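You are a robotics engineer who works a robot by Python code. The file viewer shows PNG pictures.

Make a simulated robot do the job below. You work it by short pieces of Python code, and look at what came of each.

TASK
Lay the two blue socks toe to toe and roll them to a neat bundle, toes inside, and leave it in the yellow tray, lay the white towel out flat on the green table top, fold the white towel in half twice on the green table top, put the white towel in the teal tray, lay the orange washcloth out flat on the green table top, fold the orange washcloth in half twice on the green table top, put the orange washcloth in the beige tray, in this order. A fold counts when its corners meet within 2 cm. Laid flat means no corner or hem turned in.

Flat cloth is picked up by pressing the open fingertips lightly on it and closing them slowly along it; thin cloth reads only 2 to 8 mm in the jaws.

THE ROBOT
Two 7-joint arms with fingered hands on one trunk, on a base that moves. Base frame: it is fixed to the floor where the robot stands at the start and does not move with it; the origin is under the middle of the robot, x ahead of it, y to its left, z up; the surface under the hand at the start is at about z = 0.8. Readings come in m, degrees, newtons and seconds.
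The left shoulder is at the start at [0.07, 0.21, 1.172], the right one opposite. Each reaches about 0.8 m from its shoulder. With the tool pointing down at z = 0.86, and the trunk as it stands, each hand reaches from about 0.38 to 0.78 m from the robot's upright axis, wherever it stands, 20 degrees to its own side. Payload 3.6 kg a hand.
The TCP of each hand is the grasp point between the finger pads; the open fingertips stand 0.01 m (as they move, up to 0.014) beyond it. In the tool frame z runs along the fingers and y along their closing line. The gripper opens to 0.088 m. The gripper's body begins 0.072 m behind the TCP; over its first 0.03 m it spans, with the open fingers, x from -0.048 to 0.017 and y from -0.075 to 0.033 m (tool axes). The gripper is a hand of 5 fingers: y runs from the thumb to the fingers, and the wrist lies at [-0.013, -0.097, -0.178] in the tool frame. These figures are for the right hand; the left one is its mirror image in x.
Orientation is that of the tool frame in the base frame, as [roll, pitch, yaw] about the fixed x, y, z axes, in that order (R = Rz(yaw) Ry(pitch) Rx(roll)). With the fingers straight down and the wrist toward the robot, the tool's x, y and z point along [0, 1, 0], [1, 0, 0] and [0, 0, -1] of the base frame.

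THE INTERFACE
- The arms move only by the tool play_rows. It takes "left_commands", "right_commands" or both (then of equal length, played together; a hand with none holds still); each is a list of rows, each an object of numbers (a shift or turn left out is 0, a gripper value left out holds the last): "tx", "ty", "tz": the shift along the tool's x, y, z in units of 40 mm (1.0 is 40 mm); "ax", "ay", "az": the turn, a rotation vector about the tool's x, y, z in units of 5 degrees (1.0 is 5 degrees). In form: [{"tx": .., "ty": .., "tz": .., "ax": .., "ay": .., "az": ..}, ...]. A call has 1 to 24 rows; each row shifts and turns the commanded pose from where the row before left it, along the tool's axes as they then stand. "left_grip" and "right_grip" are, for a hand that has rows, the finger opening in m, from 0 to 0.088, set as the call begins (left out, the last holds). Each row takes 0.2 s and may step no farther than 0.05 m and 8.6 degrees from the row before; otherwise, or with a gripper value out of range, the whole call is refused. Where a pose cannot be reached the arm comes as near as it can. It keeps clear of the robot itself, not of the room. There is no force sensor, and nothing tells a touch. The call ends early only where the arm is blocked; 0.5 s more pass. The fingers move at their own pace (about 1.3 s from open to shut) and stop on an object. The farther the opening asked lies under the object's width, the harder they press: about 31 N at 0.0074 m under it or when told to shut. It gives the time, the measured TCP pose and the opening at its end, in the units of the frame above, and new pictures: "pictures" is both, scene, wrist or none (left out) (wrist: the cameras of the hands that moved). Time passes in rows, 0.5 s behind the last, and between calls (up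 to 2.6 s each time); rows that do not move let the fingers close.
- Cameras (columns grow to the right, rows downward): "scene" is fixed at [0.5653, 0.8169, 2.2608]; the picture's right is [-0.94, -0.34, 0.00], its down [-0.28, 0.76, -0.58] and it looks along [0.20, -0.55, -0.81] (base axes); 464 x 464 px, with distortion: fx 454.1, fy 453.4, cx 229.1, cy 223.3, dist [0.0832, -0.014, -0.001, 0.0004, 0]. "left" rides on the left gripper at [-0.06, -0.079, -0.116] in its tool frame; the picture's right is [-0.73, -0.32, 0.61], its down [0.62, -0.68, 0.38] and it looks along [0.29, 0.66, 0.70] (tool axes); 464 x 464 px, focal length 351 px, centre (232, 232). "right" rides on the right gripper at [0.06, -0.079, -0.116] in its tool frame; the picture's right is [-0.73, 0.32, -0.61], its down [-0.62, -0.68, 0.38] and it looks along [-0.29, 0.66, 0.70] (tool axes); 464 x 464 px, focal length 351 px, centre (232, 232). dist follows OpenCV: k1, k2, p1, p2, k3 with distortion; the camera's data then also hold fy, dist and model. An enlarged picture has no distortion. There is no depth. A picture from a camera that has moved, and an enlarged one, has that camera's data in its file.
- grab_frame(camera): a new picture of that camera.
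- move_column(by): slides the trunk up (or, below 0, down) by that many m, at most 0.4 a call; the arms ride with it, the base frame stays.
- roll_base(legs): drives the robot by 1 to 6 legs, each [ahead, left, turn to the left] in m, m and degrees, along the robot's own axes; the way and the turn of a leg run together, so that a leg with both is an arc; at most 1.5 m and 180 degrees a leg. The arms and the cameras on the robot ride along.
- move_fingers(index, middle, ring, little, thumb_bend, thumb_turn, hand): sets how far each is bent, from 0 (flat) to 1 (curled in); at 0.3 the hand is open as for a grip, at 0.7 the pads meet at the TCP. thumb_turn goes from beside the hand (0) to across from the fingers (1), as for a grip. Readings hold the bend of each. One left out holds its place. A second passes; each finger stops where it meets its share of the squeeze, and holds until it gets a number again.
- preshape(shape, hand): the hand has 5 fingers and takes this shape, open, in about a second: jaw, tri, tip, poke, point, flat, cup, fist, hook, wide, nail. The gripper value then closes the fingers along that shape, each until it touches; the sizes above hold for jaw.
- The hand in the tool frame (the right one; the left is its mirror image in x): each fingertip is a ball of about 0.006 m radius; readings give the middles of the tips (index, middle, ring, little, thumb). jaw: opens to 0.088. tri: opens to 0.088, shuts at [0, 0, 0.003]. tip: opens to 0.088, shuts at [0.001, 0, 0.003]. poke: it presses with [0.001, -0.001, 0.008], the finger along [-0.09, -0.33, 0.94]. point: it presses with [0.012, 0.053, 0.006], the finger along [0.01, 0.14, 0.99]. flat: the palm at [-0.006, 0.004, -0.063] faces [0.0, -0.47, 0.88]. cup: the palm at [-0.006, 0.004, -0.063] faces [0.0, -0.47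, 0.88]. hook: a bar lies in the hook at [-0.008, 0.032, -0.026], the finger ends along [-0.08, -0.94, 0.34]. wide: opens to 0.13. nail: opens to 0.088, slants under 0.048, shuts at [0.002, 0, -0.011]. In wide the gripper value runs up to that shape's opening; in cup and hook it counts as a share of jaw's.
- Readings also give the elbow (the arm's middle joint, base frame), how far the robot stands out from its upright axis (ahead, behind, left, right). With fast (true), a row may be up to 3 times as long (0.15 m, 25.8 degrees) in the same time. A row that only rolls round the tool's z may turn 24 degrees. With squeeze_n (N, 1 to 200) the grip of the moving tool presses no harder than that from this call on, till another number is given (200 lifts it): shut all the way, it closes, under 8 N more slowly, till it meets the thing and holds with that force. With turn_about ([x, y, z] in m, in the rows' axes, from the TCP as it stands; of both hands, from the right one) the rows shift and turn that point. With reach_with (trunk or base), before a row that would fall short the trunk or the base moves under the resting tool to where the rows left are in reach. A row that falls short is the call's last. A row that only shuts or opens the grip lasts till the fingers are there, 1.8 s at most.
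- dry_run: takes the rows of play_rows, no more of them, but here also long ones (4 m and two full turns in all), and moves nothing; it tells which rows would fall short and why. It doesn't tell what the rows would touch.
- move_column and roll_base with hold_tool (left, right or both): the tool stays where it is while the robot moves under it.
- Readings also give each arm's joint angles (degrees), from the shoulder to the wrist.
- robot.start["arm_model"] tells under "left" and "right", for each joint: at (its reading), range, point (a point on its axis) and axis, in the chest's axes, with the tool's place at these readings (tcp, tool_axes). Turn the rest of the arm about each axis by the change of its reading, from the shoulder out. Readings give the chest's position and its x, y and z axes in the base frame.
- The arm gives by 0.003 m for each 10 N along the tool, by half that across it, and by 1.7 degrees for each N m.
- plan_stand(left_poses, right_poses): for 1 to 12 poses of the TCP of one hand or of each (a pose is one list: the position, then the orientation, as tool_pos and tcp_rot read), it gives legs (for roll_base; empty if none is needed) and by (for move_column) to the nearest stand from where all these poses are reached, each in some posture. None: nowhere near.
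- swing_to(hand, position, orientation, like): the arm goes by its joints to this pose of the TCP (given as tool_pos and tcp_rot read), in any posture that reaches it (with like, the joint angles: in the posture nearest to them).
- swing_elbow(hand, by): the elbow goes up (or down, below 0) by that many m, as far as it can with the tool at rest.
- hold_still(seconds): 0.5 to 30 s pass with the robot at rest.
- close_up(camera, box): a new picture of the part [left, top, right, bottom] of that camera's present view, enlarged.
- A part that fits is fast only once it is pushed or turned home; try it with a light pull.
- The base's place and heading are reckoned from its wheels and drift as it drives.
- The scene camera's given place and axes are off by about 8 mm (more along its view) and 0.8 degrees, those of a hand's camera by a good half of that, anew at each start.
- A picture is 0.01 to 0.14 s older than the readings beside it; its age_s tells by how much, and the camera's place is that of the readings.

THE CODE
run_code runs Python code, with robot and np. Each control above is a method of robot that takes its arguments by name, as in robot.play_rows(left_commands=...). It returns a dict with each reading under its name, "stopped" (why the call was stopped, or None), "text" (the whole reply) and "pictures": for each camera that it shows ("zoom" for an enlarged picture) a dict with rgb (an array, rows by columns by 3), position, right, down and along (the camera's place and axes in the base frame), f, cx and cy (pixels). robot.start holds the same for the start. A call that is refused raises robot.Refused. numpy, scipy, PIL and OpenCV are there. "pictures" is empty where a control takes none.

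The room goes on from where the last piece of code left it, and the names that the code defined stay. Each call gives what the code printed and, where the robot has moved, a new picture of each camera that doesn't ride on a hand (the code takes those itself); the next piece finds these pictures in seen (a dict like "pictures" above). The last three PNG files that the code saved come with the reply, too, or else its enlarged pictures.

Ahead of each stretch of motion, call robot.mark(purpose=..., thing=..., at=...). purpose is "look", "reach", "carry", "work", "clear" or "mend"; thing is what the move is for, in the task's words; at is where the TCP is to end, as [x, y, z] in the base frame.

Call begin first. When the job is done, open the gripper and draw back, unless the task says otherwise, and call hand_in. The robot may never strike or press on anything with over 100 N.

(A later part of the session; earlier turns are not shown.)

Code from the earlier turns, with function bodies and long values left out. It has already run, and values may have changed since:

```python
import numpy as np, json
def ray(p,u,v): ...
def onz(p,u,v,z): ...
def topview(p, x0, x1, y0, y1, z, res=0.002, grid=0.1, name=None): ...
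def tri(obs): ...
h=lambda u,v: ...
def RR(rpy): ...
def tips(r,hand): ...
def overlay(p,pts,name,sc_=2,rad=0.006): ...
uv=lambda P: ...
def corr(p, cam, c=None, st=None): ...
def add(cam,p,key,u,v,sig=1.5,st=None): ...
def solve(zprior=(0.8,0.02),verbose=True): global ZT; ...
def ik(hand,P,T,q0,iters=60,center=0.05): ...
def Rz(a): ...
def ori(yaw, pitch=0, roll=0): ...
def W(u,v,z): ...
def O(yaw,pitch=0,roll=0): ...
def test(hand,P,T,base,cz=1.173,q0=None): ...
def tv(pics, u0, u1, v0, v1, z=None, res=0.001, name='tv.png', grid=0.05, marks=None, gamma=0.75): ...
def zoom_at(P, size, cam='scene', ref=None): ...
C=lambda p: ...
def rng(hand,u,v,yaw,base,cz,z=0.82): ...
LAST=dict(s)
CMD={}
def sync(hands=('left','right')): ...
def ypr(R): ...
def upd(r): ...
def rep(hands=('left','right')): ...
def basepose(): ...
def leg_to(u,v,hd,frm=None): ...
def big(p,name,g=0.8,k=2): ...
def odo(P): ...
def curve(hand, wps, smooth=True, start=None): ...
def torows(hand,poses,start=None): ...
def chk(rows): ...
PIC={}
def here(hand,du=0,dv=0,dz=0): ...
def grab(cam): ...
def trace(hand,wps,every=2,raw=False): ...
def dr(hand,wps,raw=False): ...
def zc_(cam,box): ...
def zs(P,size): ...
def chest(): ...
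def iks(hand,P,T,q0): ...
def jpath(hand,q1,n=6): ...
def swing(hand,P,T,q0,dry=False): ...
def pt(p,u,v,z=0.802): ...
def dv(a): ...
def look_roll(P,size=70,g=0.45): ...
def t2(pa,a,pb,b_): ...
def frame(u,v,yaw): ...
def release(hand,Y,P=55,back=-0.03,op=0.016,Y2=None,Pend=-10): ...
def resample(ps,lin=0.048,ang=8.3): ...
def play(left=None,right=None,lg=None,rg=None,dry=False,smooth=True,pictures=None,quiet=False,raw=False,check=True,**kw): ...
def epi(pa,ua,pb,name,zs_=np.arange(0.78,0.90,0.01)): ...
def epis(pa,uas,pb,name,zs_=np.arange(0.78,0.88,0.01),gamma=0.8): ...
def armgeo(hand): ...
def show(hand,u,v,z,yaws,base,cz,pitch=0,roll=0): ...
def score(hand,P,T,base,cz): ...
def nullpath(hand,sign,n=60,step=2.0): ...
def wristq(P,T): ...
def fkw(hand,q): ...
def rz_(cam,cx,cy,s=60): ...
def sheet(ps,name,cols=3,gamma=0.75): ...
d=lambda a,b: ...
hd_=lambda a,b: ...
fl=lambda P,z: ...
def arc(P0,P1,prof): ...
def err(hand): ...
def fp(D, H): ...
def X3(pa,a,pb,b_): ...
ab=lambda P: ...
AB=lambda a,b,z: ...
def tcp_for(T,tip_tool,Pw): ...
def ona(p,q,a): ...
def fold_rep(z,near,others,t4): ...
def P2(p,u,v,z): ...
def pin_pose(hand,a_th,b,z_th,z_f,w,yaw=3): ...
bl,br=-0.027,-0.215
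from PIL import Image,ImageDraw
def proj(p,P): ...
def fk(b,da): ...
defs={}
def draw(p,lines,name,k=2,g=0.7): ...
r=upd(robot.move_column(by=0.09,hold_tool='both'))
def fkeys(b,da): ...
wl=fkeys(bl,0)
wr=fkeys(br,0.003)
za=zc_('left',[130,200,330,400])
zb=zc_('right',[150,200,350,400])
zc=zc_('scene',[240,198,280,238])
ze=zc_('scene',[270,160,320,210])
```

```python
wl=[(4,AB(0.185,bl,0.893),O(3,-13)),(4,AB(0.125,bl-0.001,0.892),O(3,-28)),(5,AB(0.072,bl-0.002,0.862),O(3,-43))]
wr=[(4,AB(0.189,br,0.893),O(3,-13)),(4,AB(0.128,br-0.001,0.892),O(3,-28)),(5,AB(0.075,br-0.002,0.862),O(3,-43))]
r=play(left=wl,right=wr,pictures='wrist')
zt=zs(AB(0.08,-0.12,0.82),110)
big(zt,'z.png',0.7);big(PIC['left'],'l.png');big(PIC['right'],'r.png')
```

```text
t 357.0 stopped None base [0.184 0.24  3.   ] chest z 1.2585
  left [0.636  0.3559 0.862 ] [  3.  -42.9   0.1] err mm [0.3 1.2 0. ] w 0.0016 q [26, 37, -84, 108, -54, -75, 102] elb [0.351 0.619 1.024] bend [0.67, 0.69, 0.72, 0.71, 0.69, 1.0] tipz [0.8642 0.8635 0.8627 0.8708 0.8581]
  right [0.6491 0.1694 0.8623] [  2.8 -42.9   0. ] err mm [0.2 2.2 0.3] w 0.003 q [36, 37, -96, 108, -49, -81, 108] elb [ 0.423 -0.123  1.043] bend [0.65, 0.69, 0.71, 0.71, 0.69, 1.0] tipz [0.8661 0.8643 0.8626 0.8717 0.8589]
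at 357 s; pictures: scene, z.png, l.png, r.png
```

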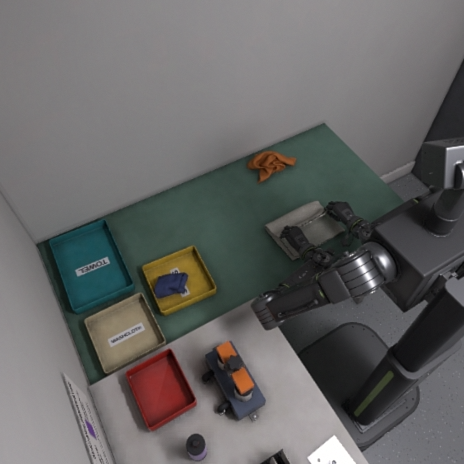

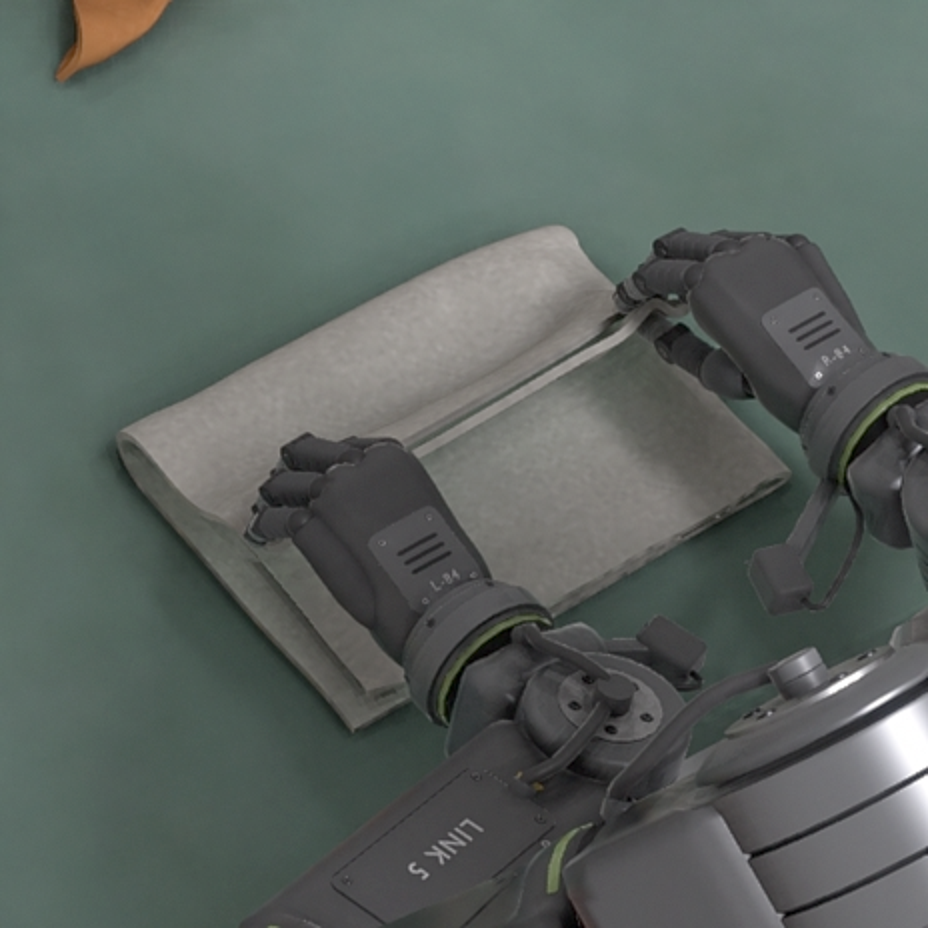

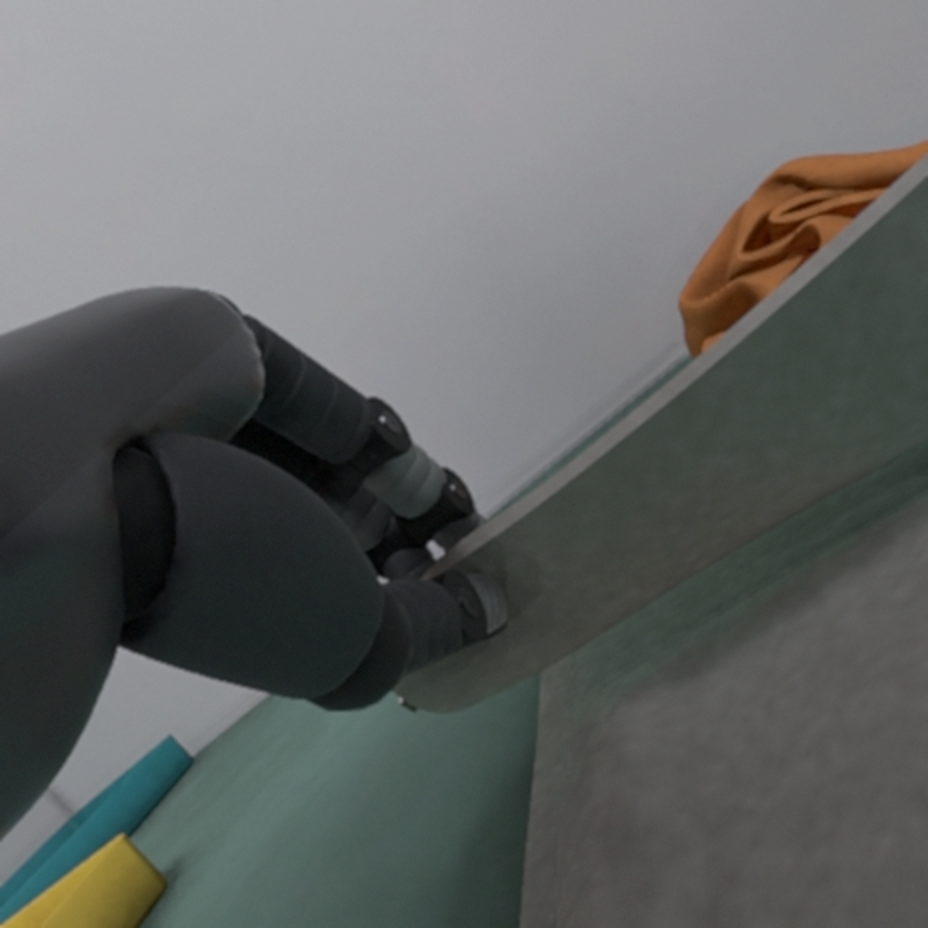

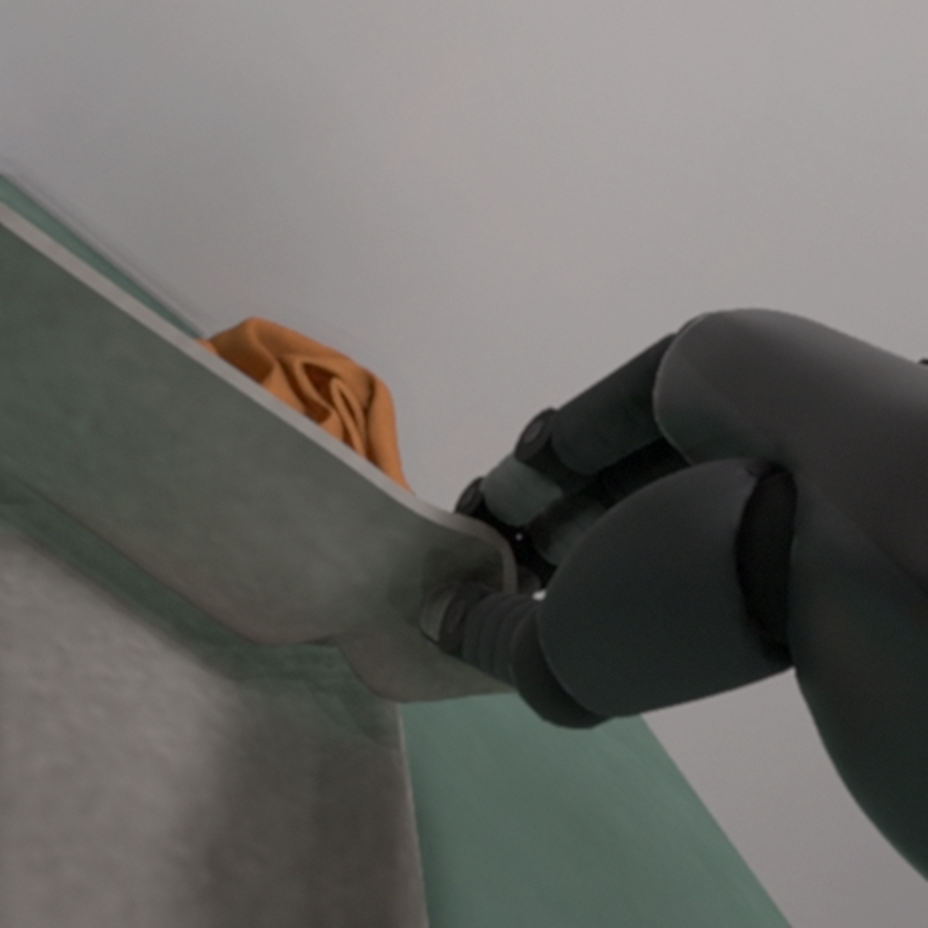

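```python
for nm,u,v,z in [('T4',353,730,0.804),('T1',365,692,0.811),('nearfold',790,475,0.809),('foldL ext',118,437,0.82),('fold mid',340,315,0.82),('fold R',560,226,0.825),('edge in',520,398,0.87),('edge out',500,380,0.868)]:
    print(nm,np.round(ab(P2(zt,u,v,z)),4))
za=zs(AB(0.09,-0.01,0.84),36);zb=zs(AB(0.08,-0.2,0.85),36)
big(za,'a.png',0.6);big(zb,'b.png',0.6)
# inner edge from the two hand cameras
print(t2(PIC['left'],(900,188),zt,(540,386)))
epis(PIC['left'],[(900,188),(700,365),(520,512)],zt,'e.png',zs_=np.arange(0.85,0.90,0.005))
```

```text
T4 [ 1.00e-04 -3.00e-04  8.04e-01]
T1 [ 0.0099 -0.0132  0.811 ]
nearfold [-3.000e-04 -2.474e-01  8.090e-01]
foldL ext [0.1756 0.0042 0.82  ]
fold mid [ 0.1773 -0.123   0.82  ]
fold R [ 0.1611 -0.2396  0.825 ]
edge in [ 0.0699 -0.1359  0.87  ]
edge out [ 0.0835 -0.1357  0.868 ]
(array([0.639, 0.244, 0.872]), 0.006)
at 357 s; pictures: a.png, b.png, e.png
```

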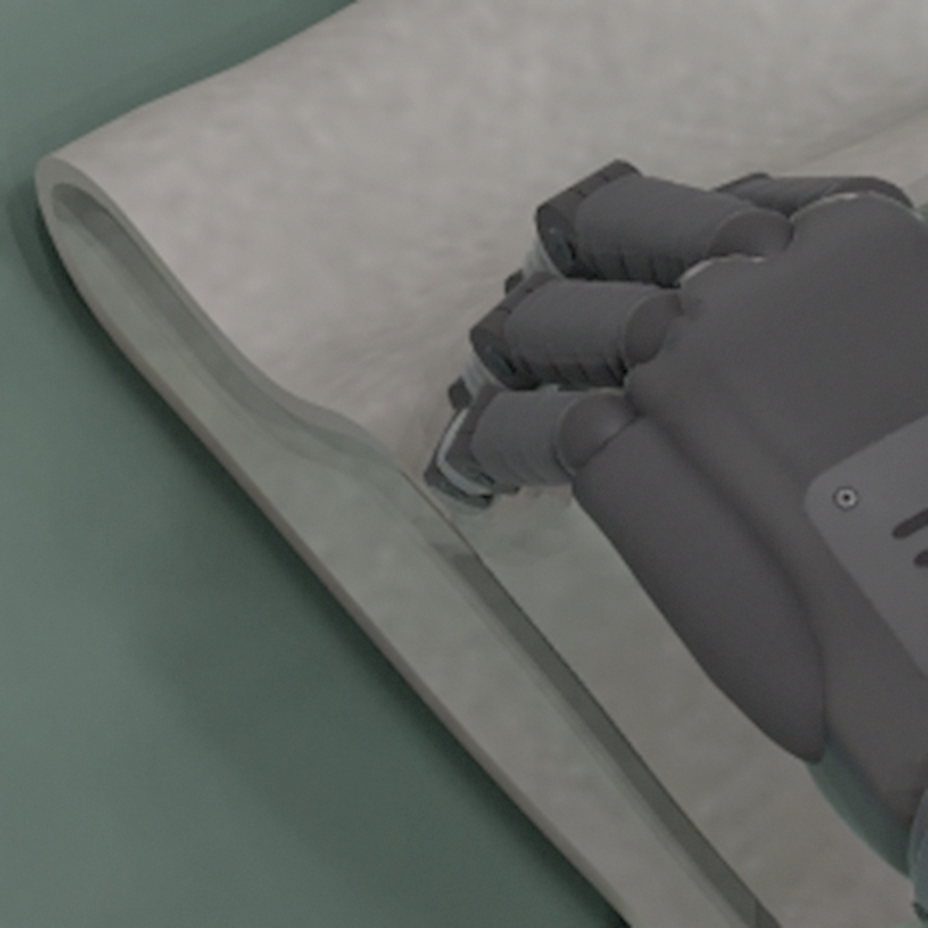

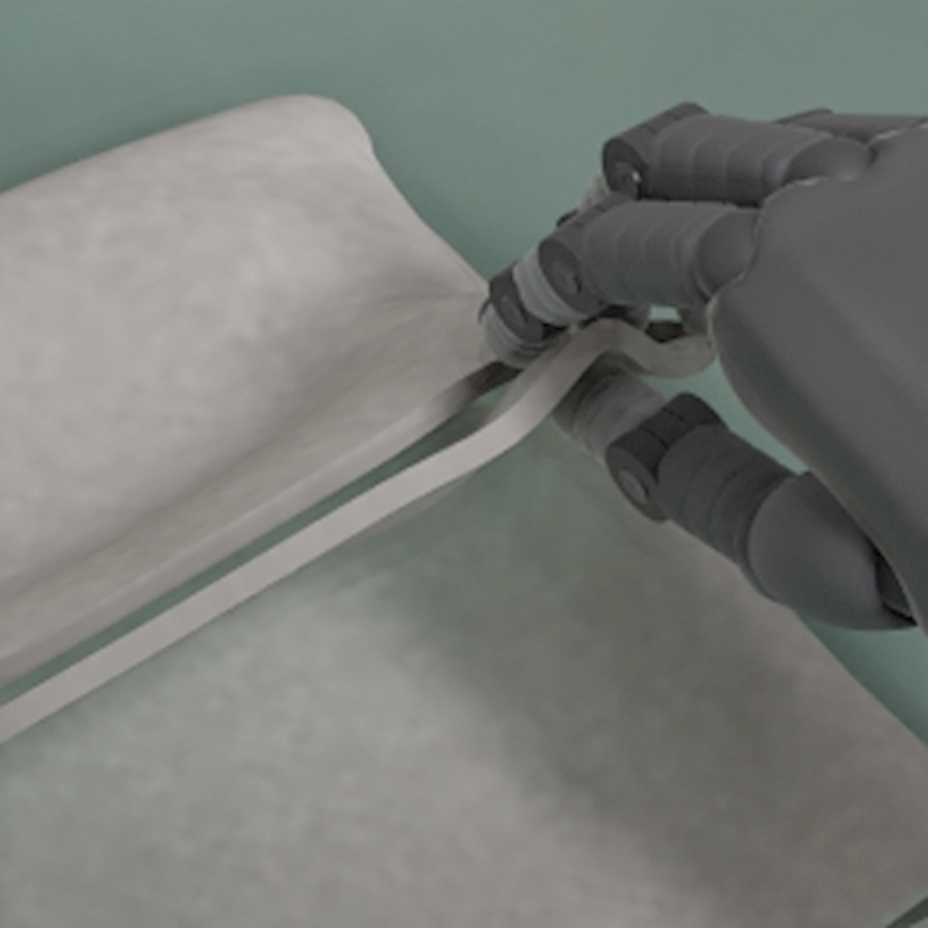

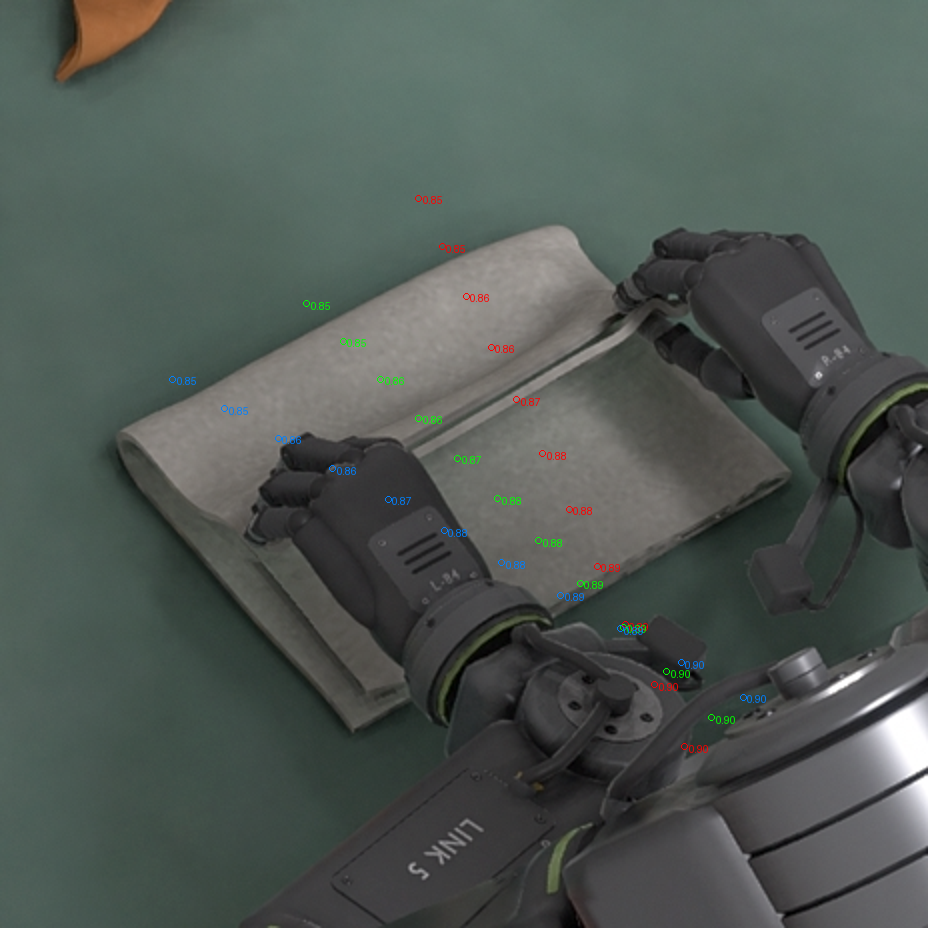

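```python
wl=[(3,AB(0.042,bl-0.005,0.847),O(3,-47)),(3,AB(0.022,bl-0.0065,0.836),O(3,-48))]
wr=[(3,AB(0.044,br-0.005,0.848),O(3,-47)),(3,AB(0.023,br-0.0065,0.838),O(3,-48))]
r=play(left=wl,right=wr,pictures='wrist')
zt=zs(AB(0.07,-0.12,0.82),100)
big(zt,'z.png',0.7);big(PIC['left'],'l.png');big(PIC['right'],'r.png')
```

```text
t 359.1 stopped None base [0.184 0.24  3.   ] chest z 1.2585
  left [0.586  0.3484 0.8365] [  2.7 -48.2   0. ] err mm [0.  0.9 0.5] w 0.0016 q [10, 34, -78, 104, -72, -73, 106] elb [0.291 0.605 0.995] bend [0.67, 0.69, 0.72, 0.71, 0.69, 1.0] tipz [0.8394 0.8383 0.8373 0.8447 0.8323]
  right [0.5973 0.1605 0.8392] [  3.  -48.1   0.1] err mm [0.1 0.7 1.2] w 0.0023 q [20, 37, -90, 105, -67, -80, 110] elb [ 0.363 -0.123  1.011] bend [0.65, 0.69, 0.71, 0.71, 0.7, 1.0] tipz [0.8436 0.8419 0.8396 0.8481 0.8369]
at 359 s; pictures: scene, z.png, l.png, r.png
```

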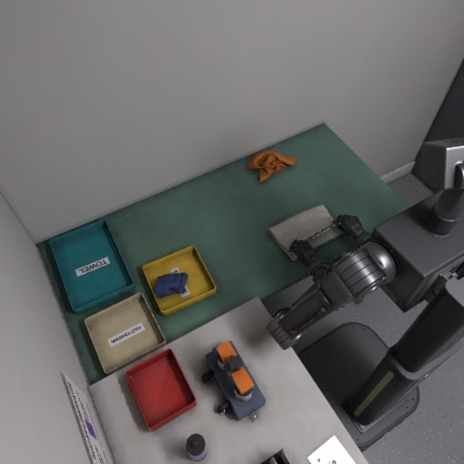

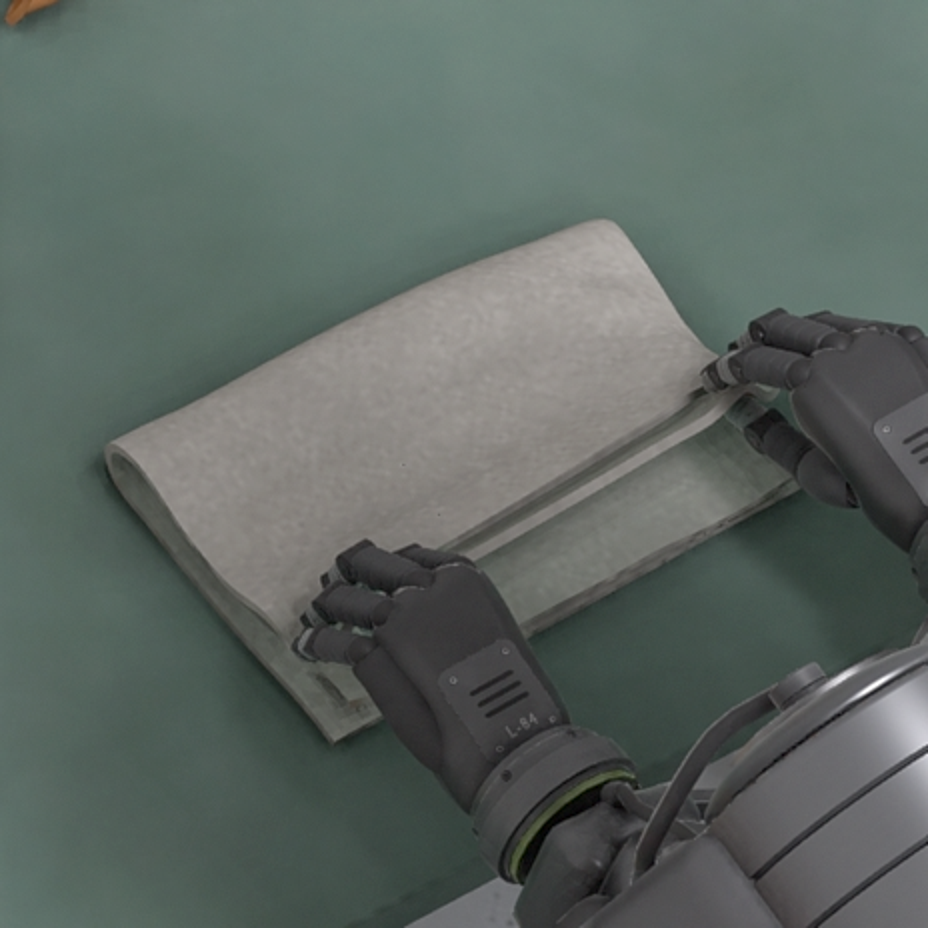

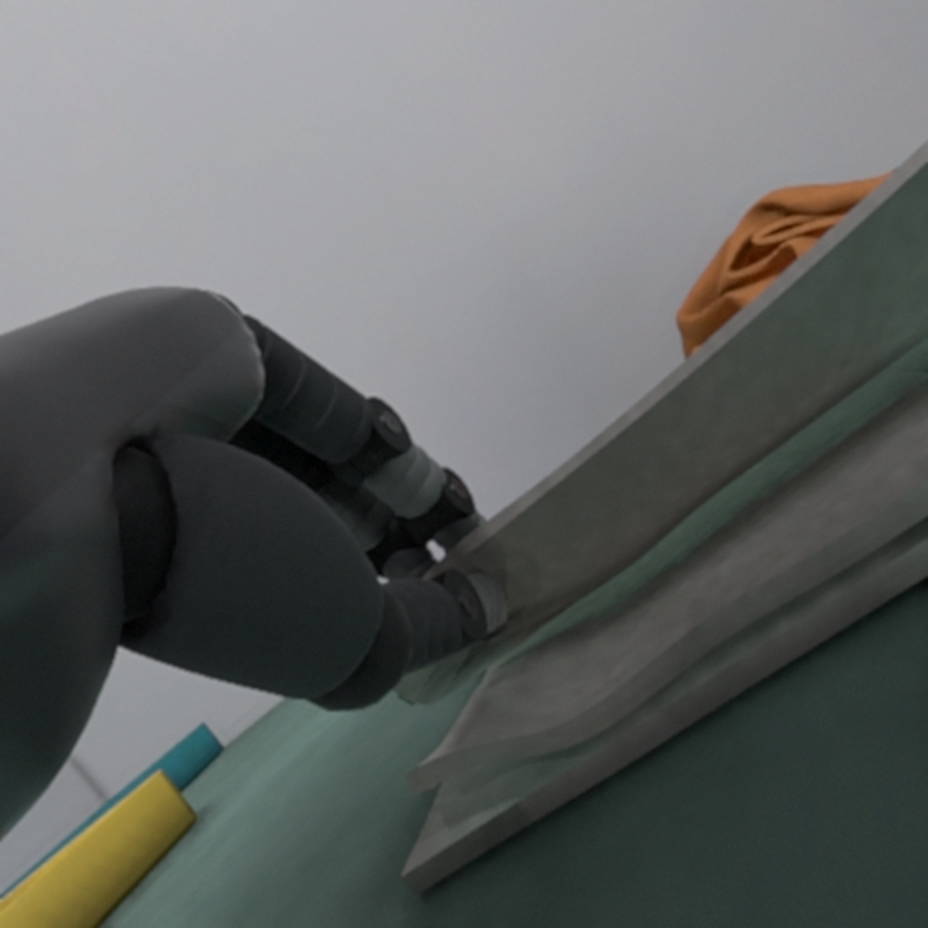

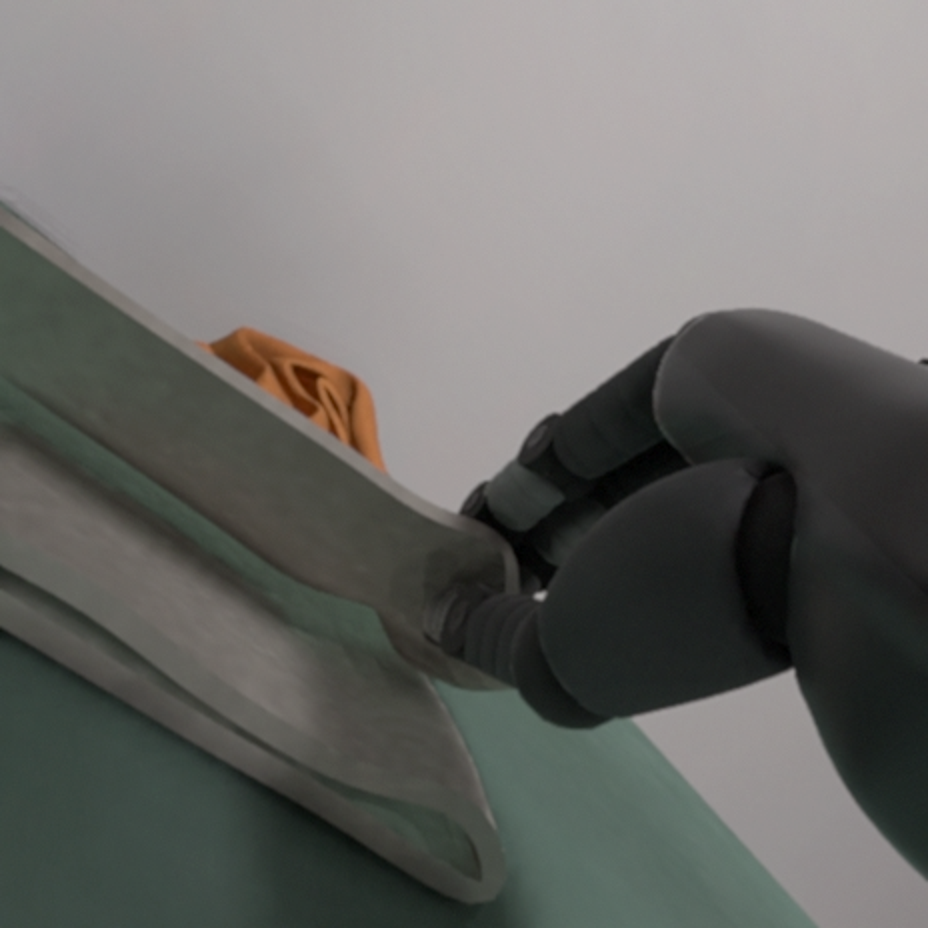

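```python
for nm,u,v,z in [('T4',333,742,0.803),('foldL ext',106,450,0.818),('fold mid',400,298,0.82),('fold R',603,218,0.825),('edge in',600,483,0.845),('edge out',580,465,0.843),('near edge',650,575,0.804)]:
    print(nm,np.round(ab(P2(zt,u,v,z)),4))
X,e=X3(PIC['left'],h(412,882),zt,h(333,742));print('T4',ab(X),e)
za=zs(AB(0.03,-0.01,0.82),30);big(za,'a.png',0.55)
zl=zc_('left',[170,310,290,450]);big(zl,'b.png',0.55)
epis(PIC['left'],[(412,780),(412,702),(900,175),(700,362)],zt,'e.png',zs_=np.arange(0.81,0.86,0.005))
```

```text
T4 [-0.001 -0.     0.803]
foldL ext [0.1554 0.0018 0.818 ]
fold mid [ 0.1517 -0.1471  0.82  ]
fold R [ 0.1366 -0.2434  0.825 ]
edge in [ 0.0209 -0.1447  0.845 ]
edge out [ 0.0331 -0.1446  0.843 ]
near edge [-0.0072 -0.1563  0.804 ]
T4 (-0.0021, 0.0009, 0.8039) 0.0008
at 359 s; pictures: a.png, b.png, e.png
```

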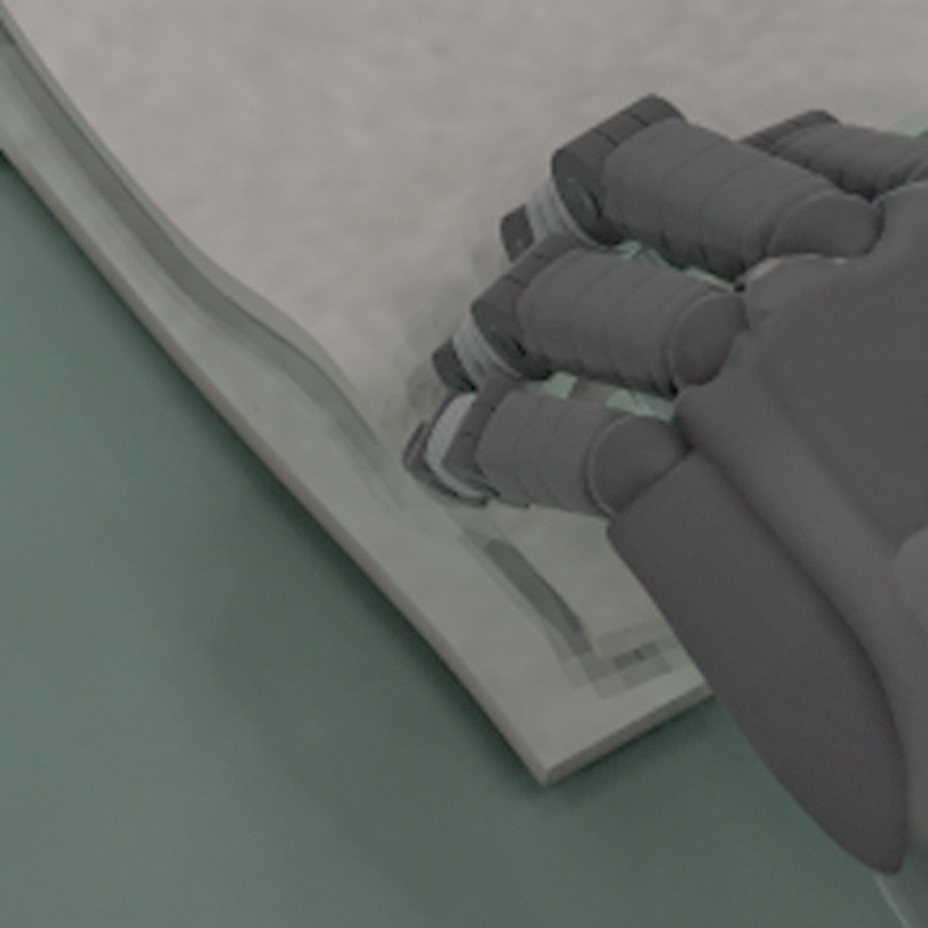

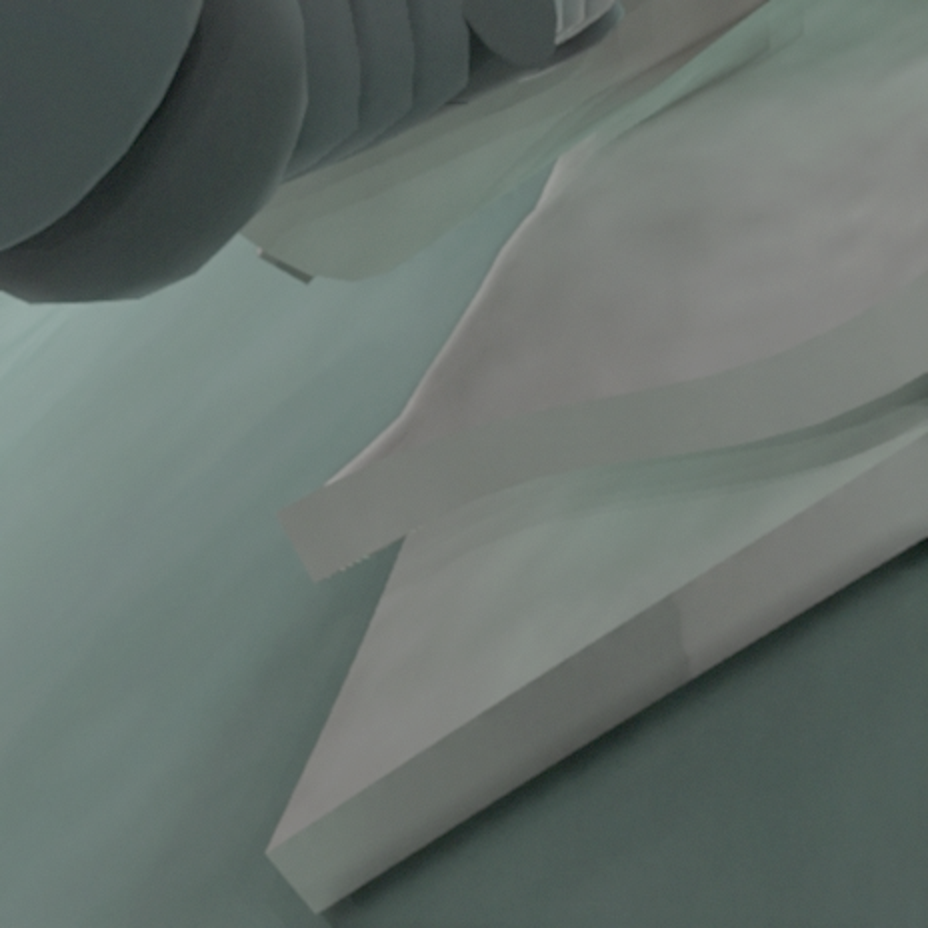

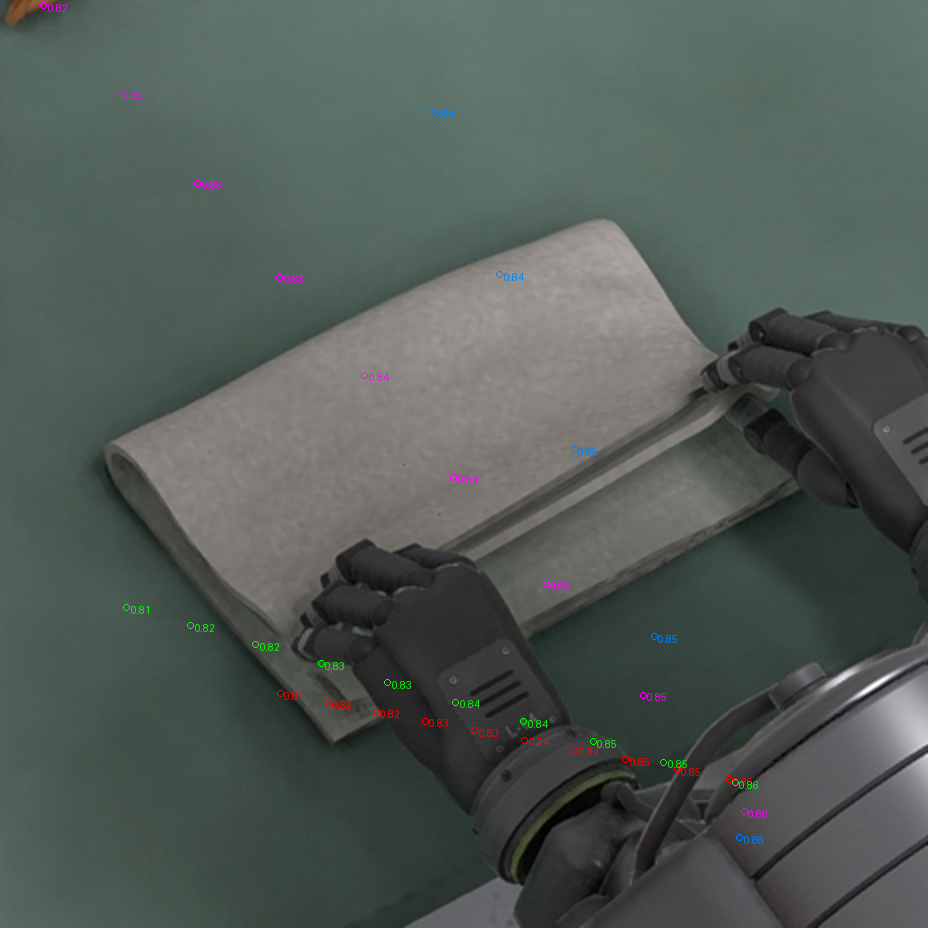

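```python
X,e=X3(PIC['left'],h(412,778),za,h(590,660));print('T1',ab(X),e)
for z in(0.822,0.826,0.83): print(z,ab(P2(PIC['left'],412,702,z)))
for z in(0.844,0.846,0.848): print(z,ab(P2(PIC['left'],900,175,z)),ab(P2(PIC['right'],100,280,z)),ab(P2(zt,600,483,z)))
print('near fold end',ab(P2(PIC['right'],480,902,0.803)),ab(P2(PIC['right'],505,860,0.81)),ab(P2(PIC['right'],100,693,0.802)),ab(P2(PIC['left'],900,597,0.802)))
print([ab(t) for t in tips(LAST,'left')],[ab(t) for t in tips(LAST,'right')])
```

```text
T1 (0.0029, -0.0083, 0.817) 0.0007
0.822 (0.0356, 0.0008, 0.822)
0.826 (0.0168, -0.0109, 0.826)
0.83 (-0.0019, -0.0225, 0.83)
0.844 (0.0575, -0.1527, 0.844) (0.0491, -0.123, 0.844) (0.0214, -0.1453, 0.844)
0.846 (0.0219, -0.1397, 0.846) (0.0271, -0.1281, 0.846) (0.0205, -0.1441, 0.846)
0.848 (-0.0138, -0.1268, 0.848) (0.0051, -0.1332, 0.848) (0.0196, -0.143, 0.848)
near fold end (-0.0057, -0.2473, 0.803) (-0.0016, -0.2491, 0.81) (-0.0086, -0.1712, 0.802) (-0.0071, -0.0959, 0.802)
[(0.0303, -0.0385, 0.8394), (0.0299, -0.0238, 0.8383), (0.0233, -0.0089, 0.8373), (0.0158, 0.0035, 0.8447), (0.0188, -0.0336, 0.8323)] [(0.0331, -0.216, 0.8436), (0.0312, -0.2296, 0.8419), (0.0239, -0.2439, 0.8396), (0.0177, -0.2575, 0.8481), (0.0221, -0.2197, 0.8369)]
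at 359 s; pictures: none, as the robot has not moved
```

```python
wl=[(3,AB(0.005,bl-0.0065,0.834),O(3,-48))]
wr=[(3,AB(0.007,br-0.0065,0.836),O(3,-48))]
r=play(left=wl,right=wr,pictures='wrist')
zt=zs(AB(0.06,-0.12,0.82),100)
big(zt,'z.png',0.7);big(PIC['left'],'l.png',0.6);big(PIC['right'],'r.png',0.6)
```

```text
t 360.1 stopped None base [0.184 0.24  3.   ] chest z 1.2577
  left [0.5686 0.3477 0.8351] [  2.9 -48.   -0. ] err mm [-0.4  1.2  1.1] w 0.0016 q [4, 34, -73, 105, -76, -71, 105] elb [0.263 0.6   0.988] bend [0.67, 0.69, 0.72, 0.71, 0.69, 1.0] tipz [0.838  0.8369 0.8359 0.8433 0.8309]
  right [0.5822 0.1597 0.8354] [  3.  -48.1   0.1] err mm [ 1.   0.7 -0.6] w 0.0023 q [14, 37, -85, 106, -71, -78, 109] elb [ 0.339 -0.125  1.004] bend [0.65, 0.69, 0.71, 0.71, 0.69, 1.0] tipz [0.8398 0.8381 0.8358 0.8443 0.8331]
at 360 s; pictures: scene, z.png, l.png, r.png
```

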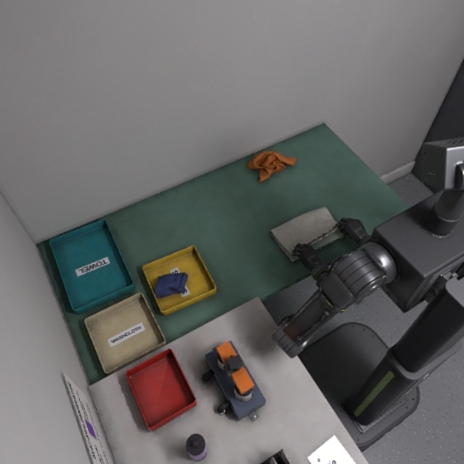

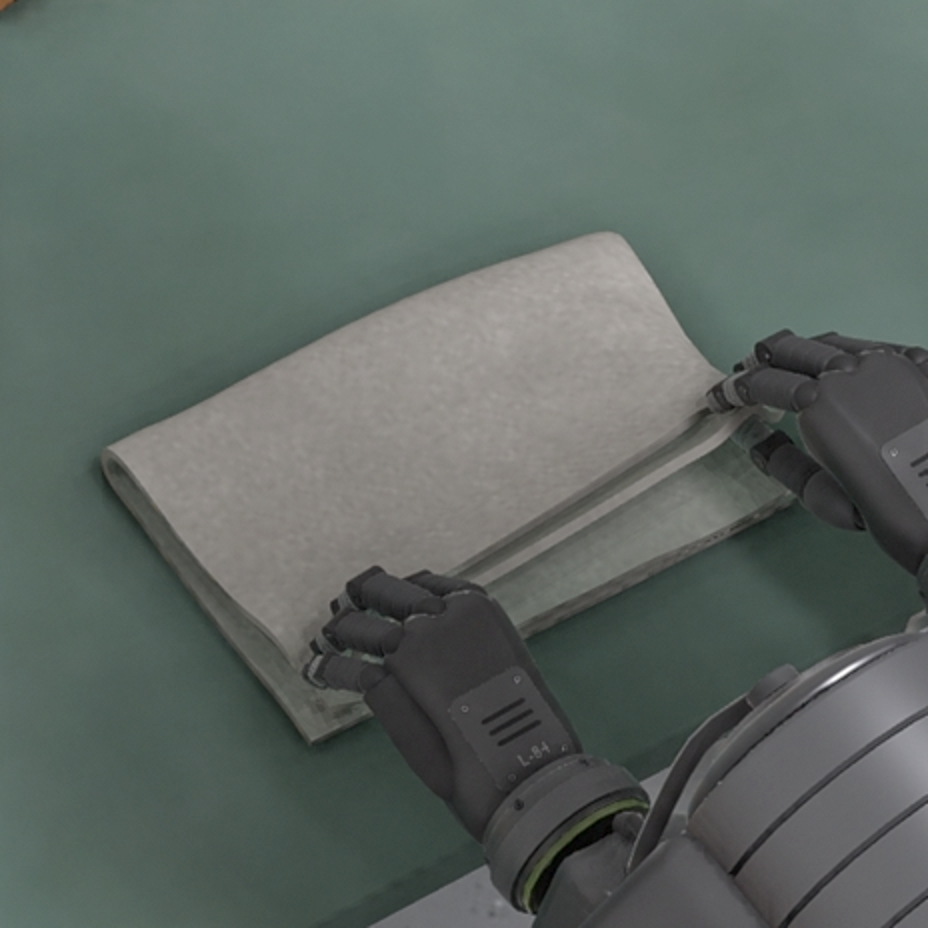

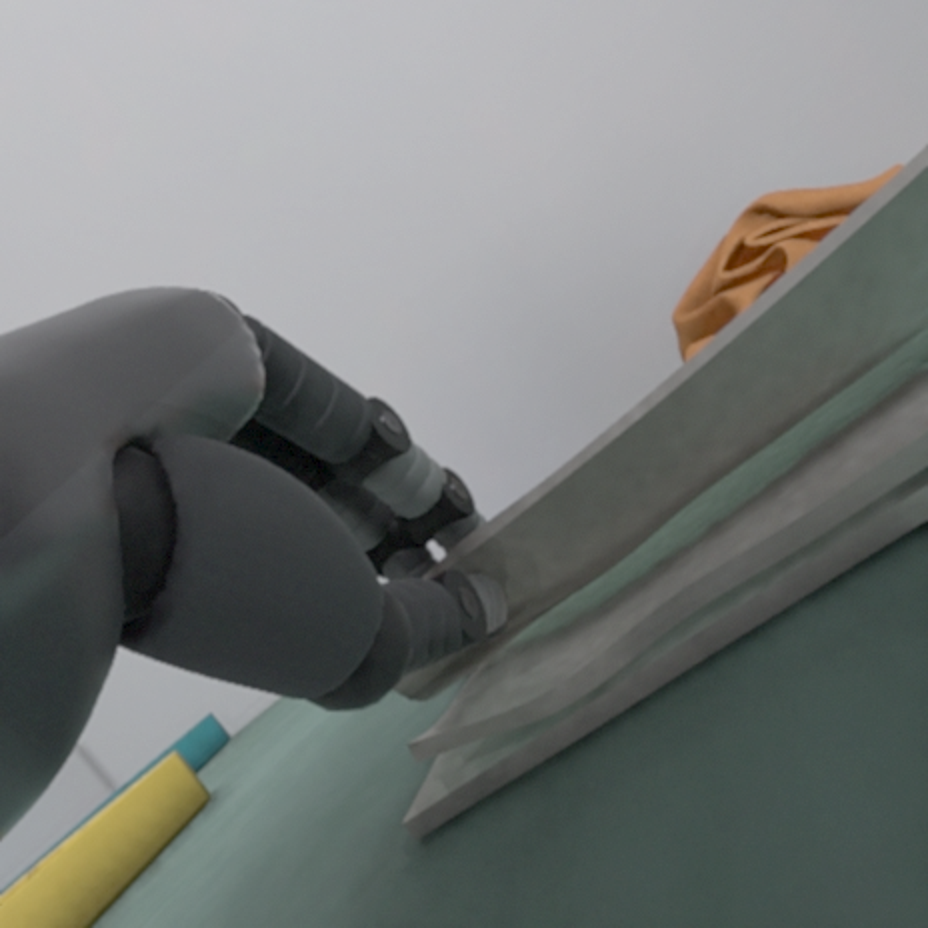

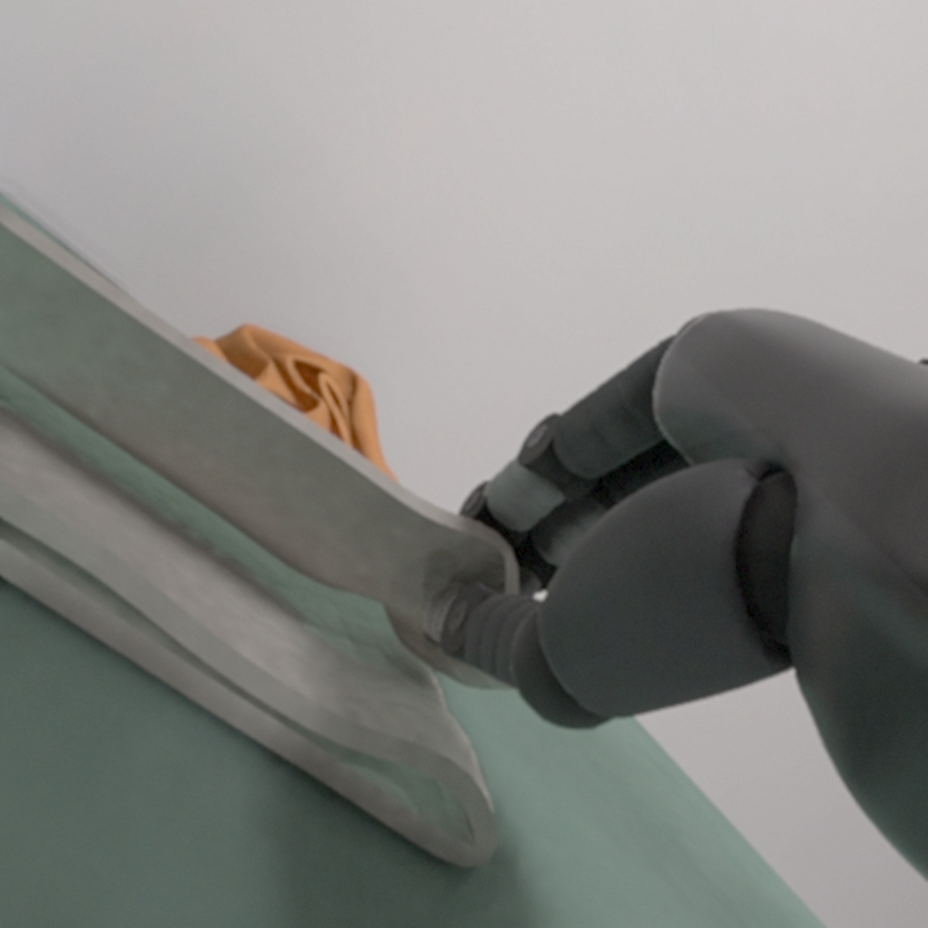

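```python
for nm,u,v,z in [('T4',310,743,0.803),('foldL ext',102,455,0.818),('fold mid',400,300,0.82),('fold R',610,231,0.825),('edge in',600,510,0.843),('edge out',580,490,0.841),('near edge',650,578,0.804)]:
    print(nm,np.round(ab(P2(zt,u,v,z)),4))
X,e=X3(PIC['left'],h(412,830),zt,h(310,743));print('T4',ab(X),e)
print('near fold end',ab(P2(PIC['right'],472,866,0.803)),ab(P2(PIC['right'],497,828,0.81)),ab(P2(PIC['right'],100,645,0.802)),ab(P2(PIC['left'],900,541,0.802)))
```

```text
T4 [-0.0039  0.0043  0.803 ]
foldL ext [1.463e-01 8.000e-04 8.180e-01]
fold mid [ 0.1428 -0.1502  0.82  ]
fold R [ 0.1214 -0.2451  0.825 ]
edge in [ 0.0041 -0.141   0.843 ]
edge out [ 0.0168 -0.1415  0.841 ]
near edge [-0.0159 -0.1589  0.804 ]
T4 (-0.0054, 0.0057, 0.8037) 0.0014
near fold end (-0.0182, -0.2431, 0.803) (-0.0149, -0.2446, 0.81) (-0.0188, -0.1669, 0.802) (-0.0163, -0.1017, 0.802)
at 360 s; pictures: none, as the robot has not moved
```

```python
za=zs(AB(0.02,-0.005,0.82),24);big(za,'a.png',0.5)
zb=zs(AB(0.02,-0.235,0.83),30);big(zb,'b.png',0.55)
zc=zs(AB(0.11,-0.225,0.82),30);big(zc,'c.png',0.8)
```

```text
at 360 s; pictures: a.png, b.png, c.png
```

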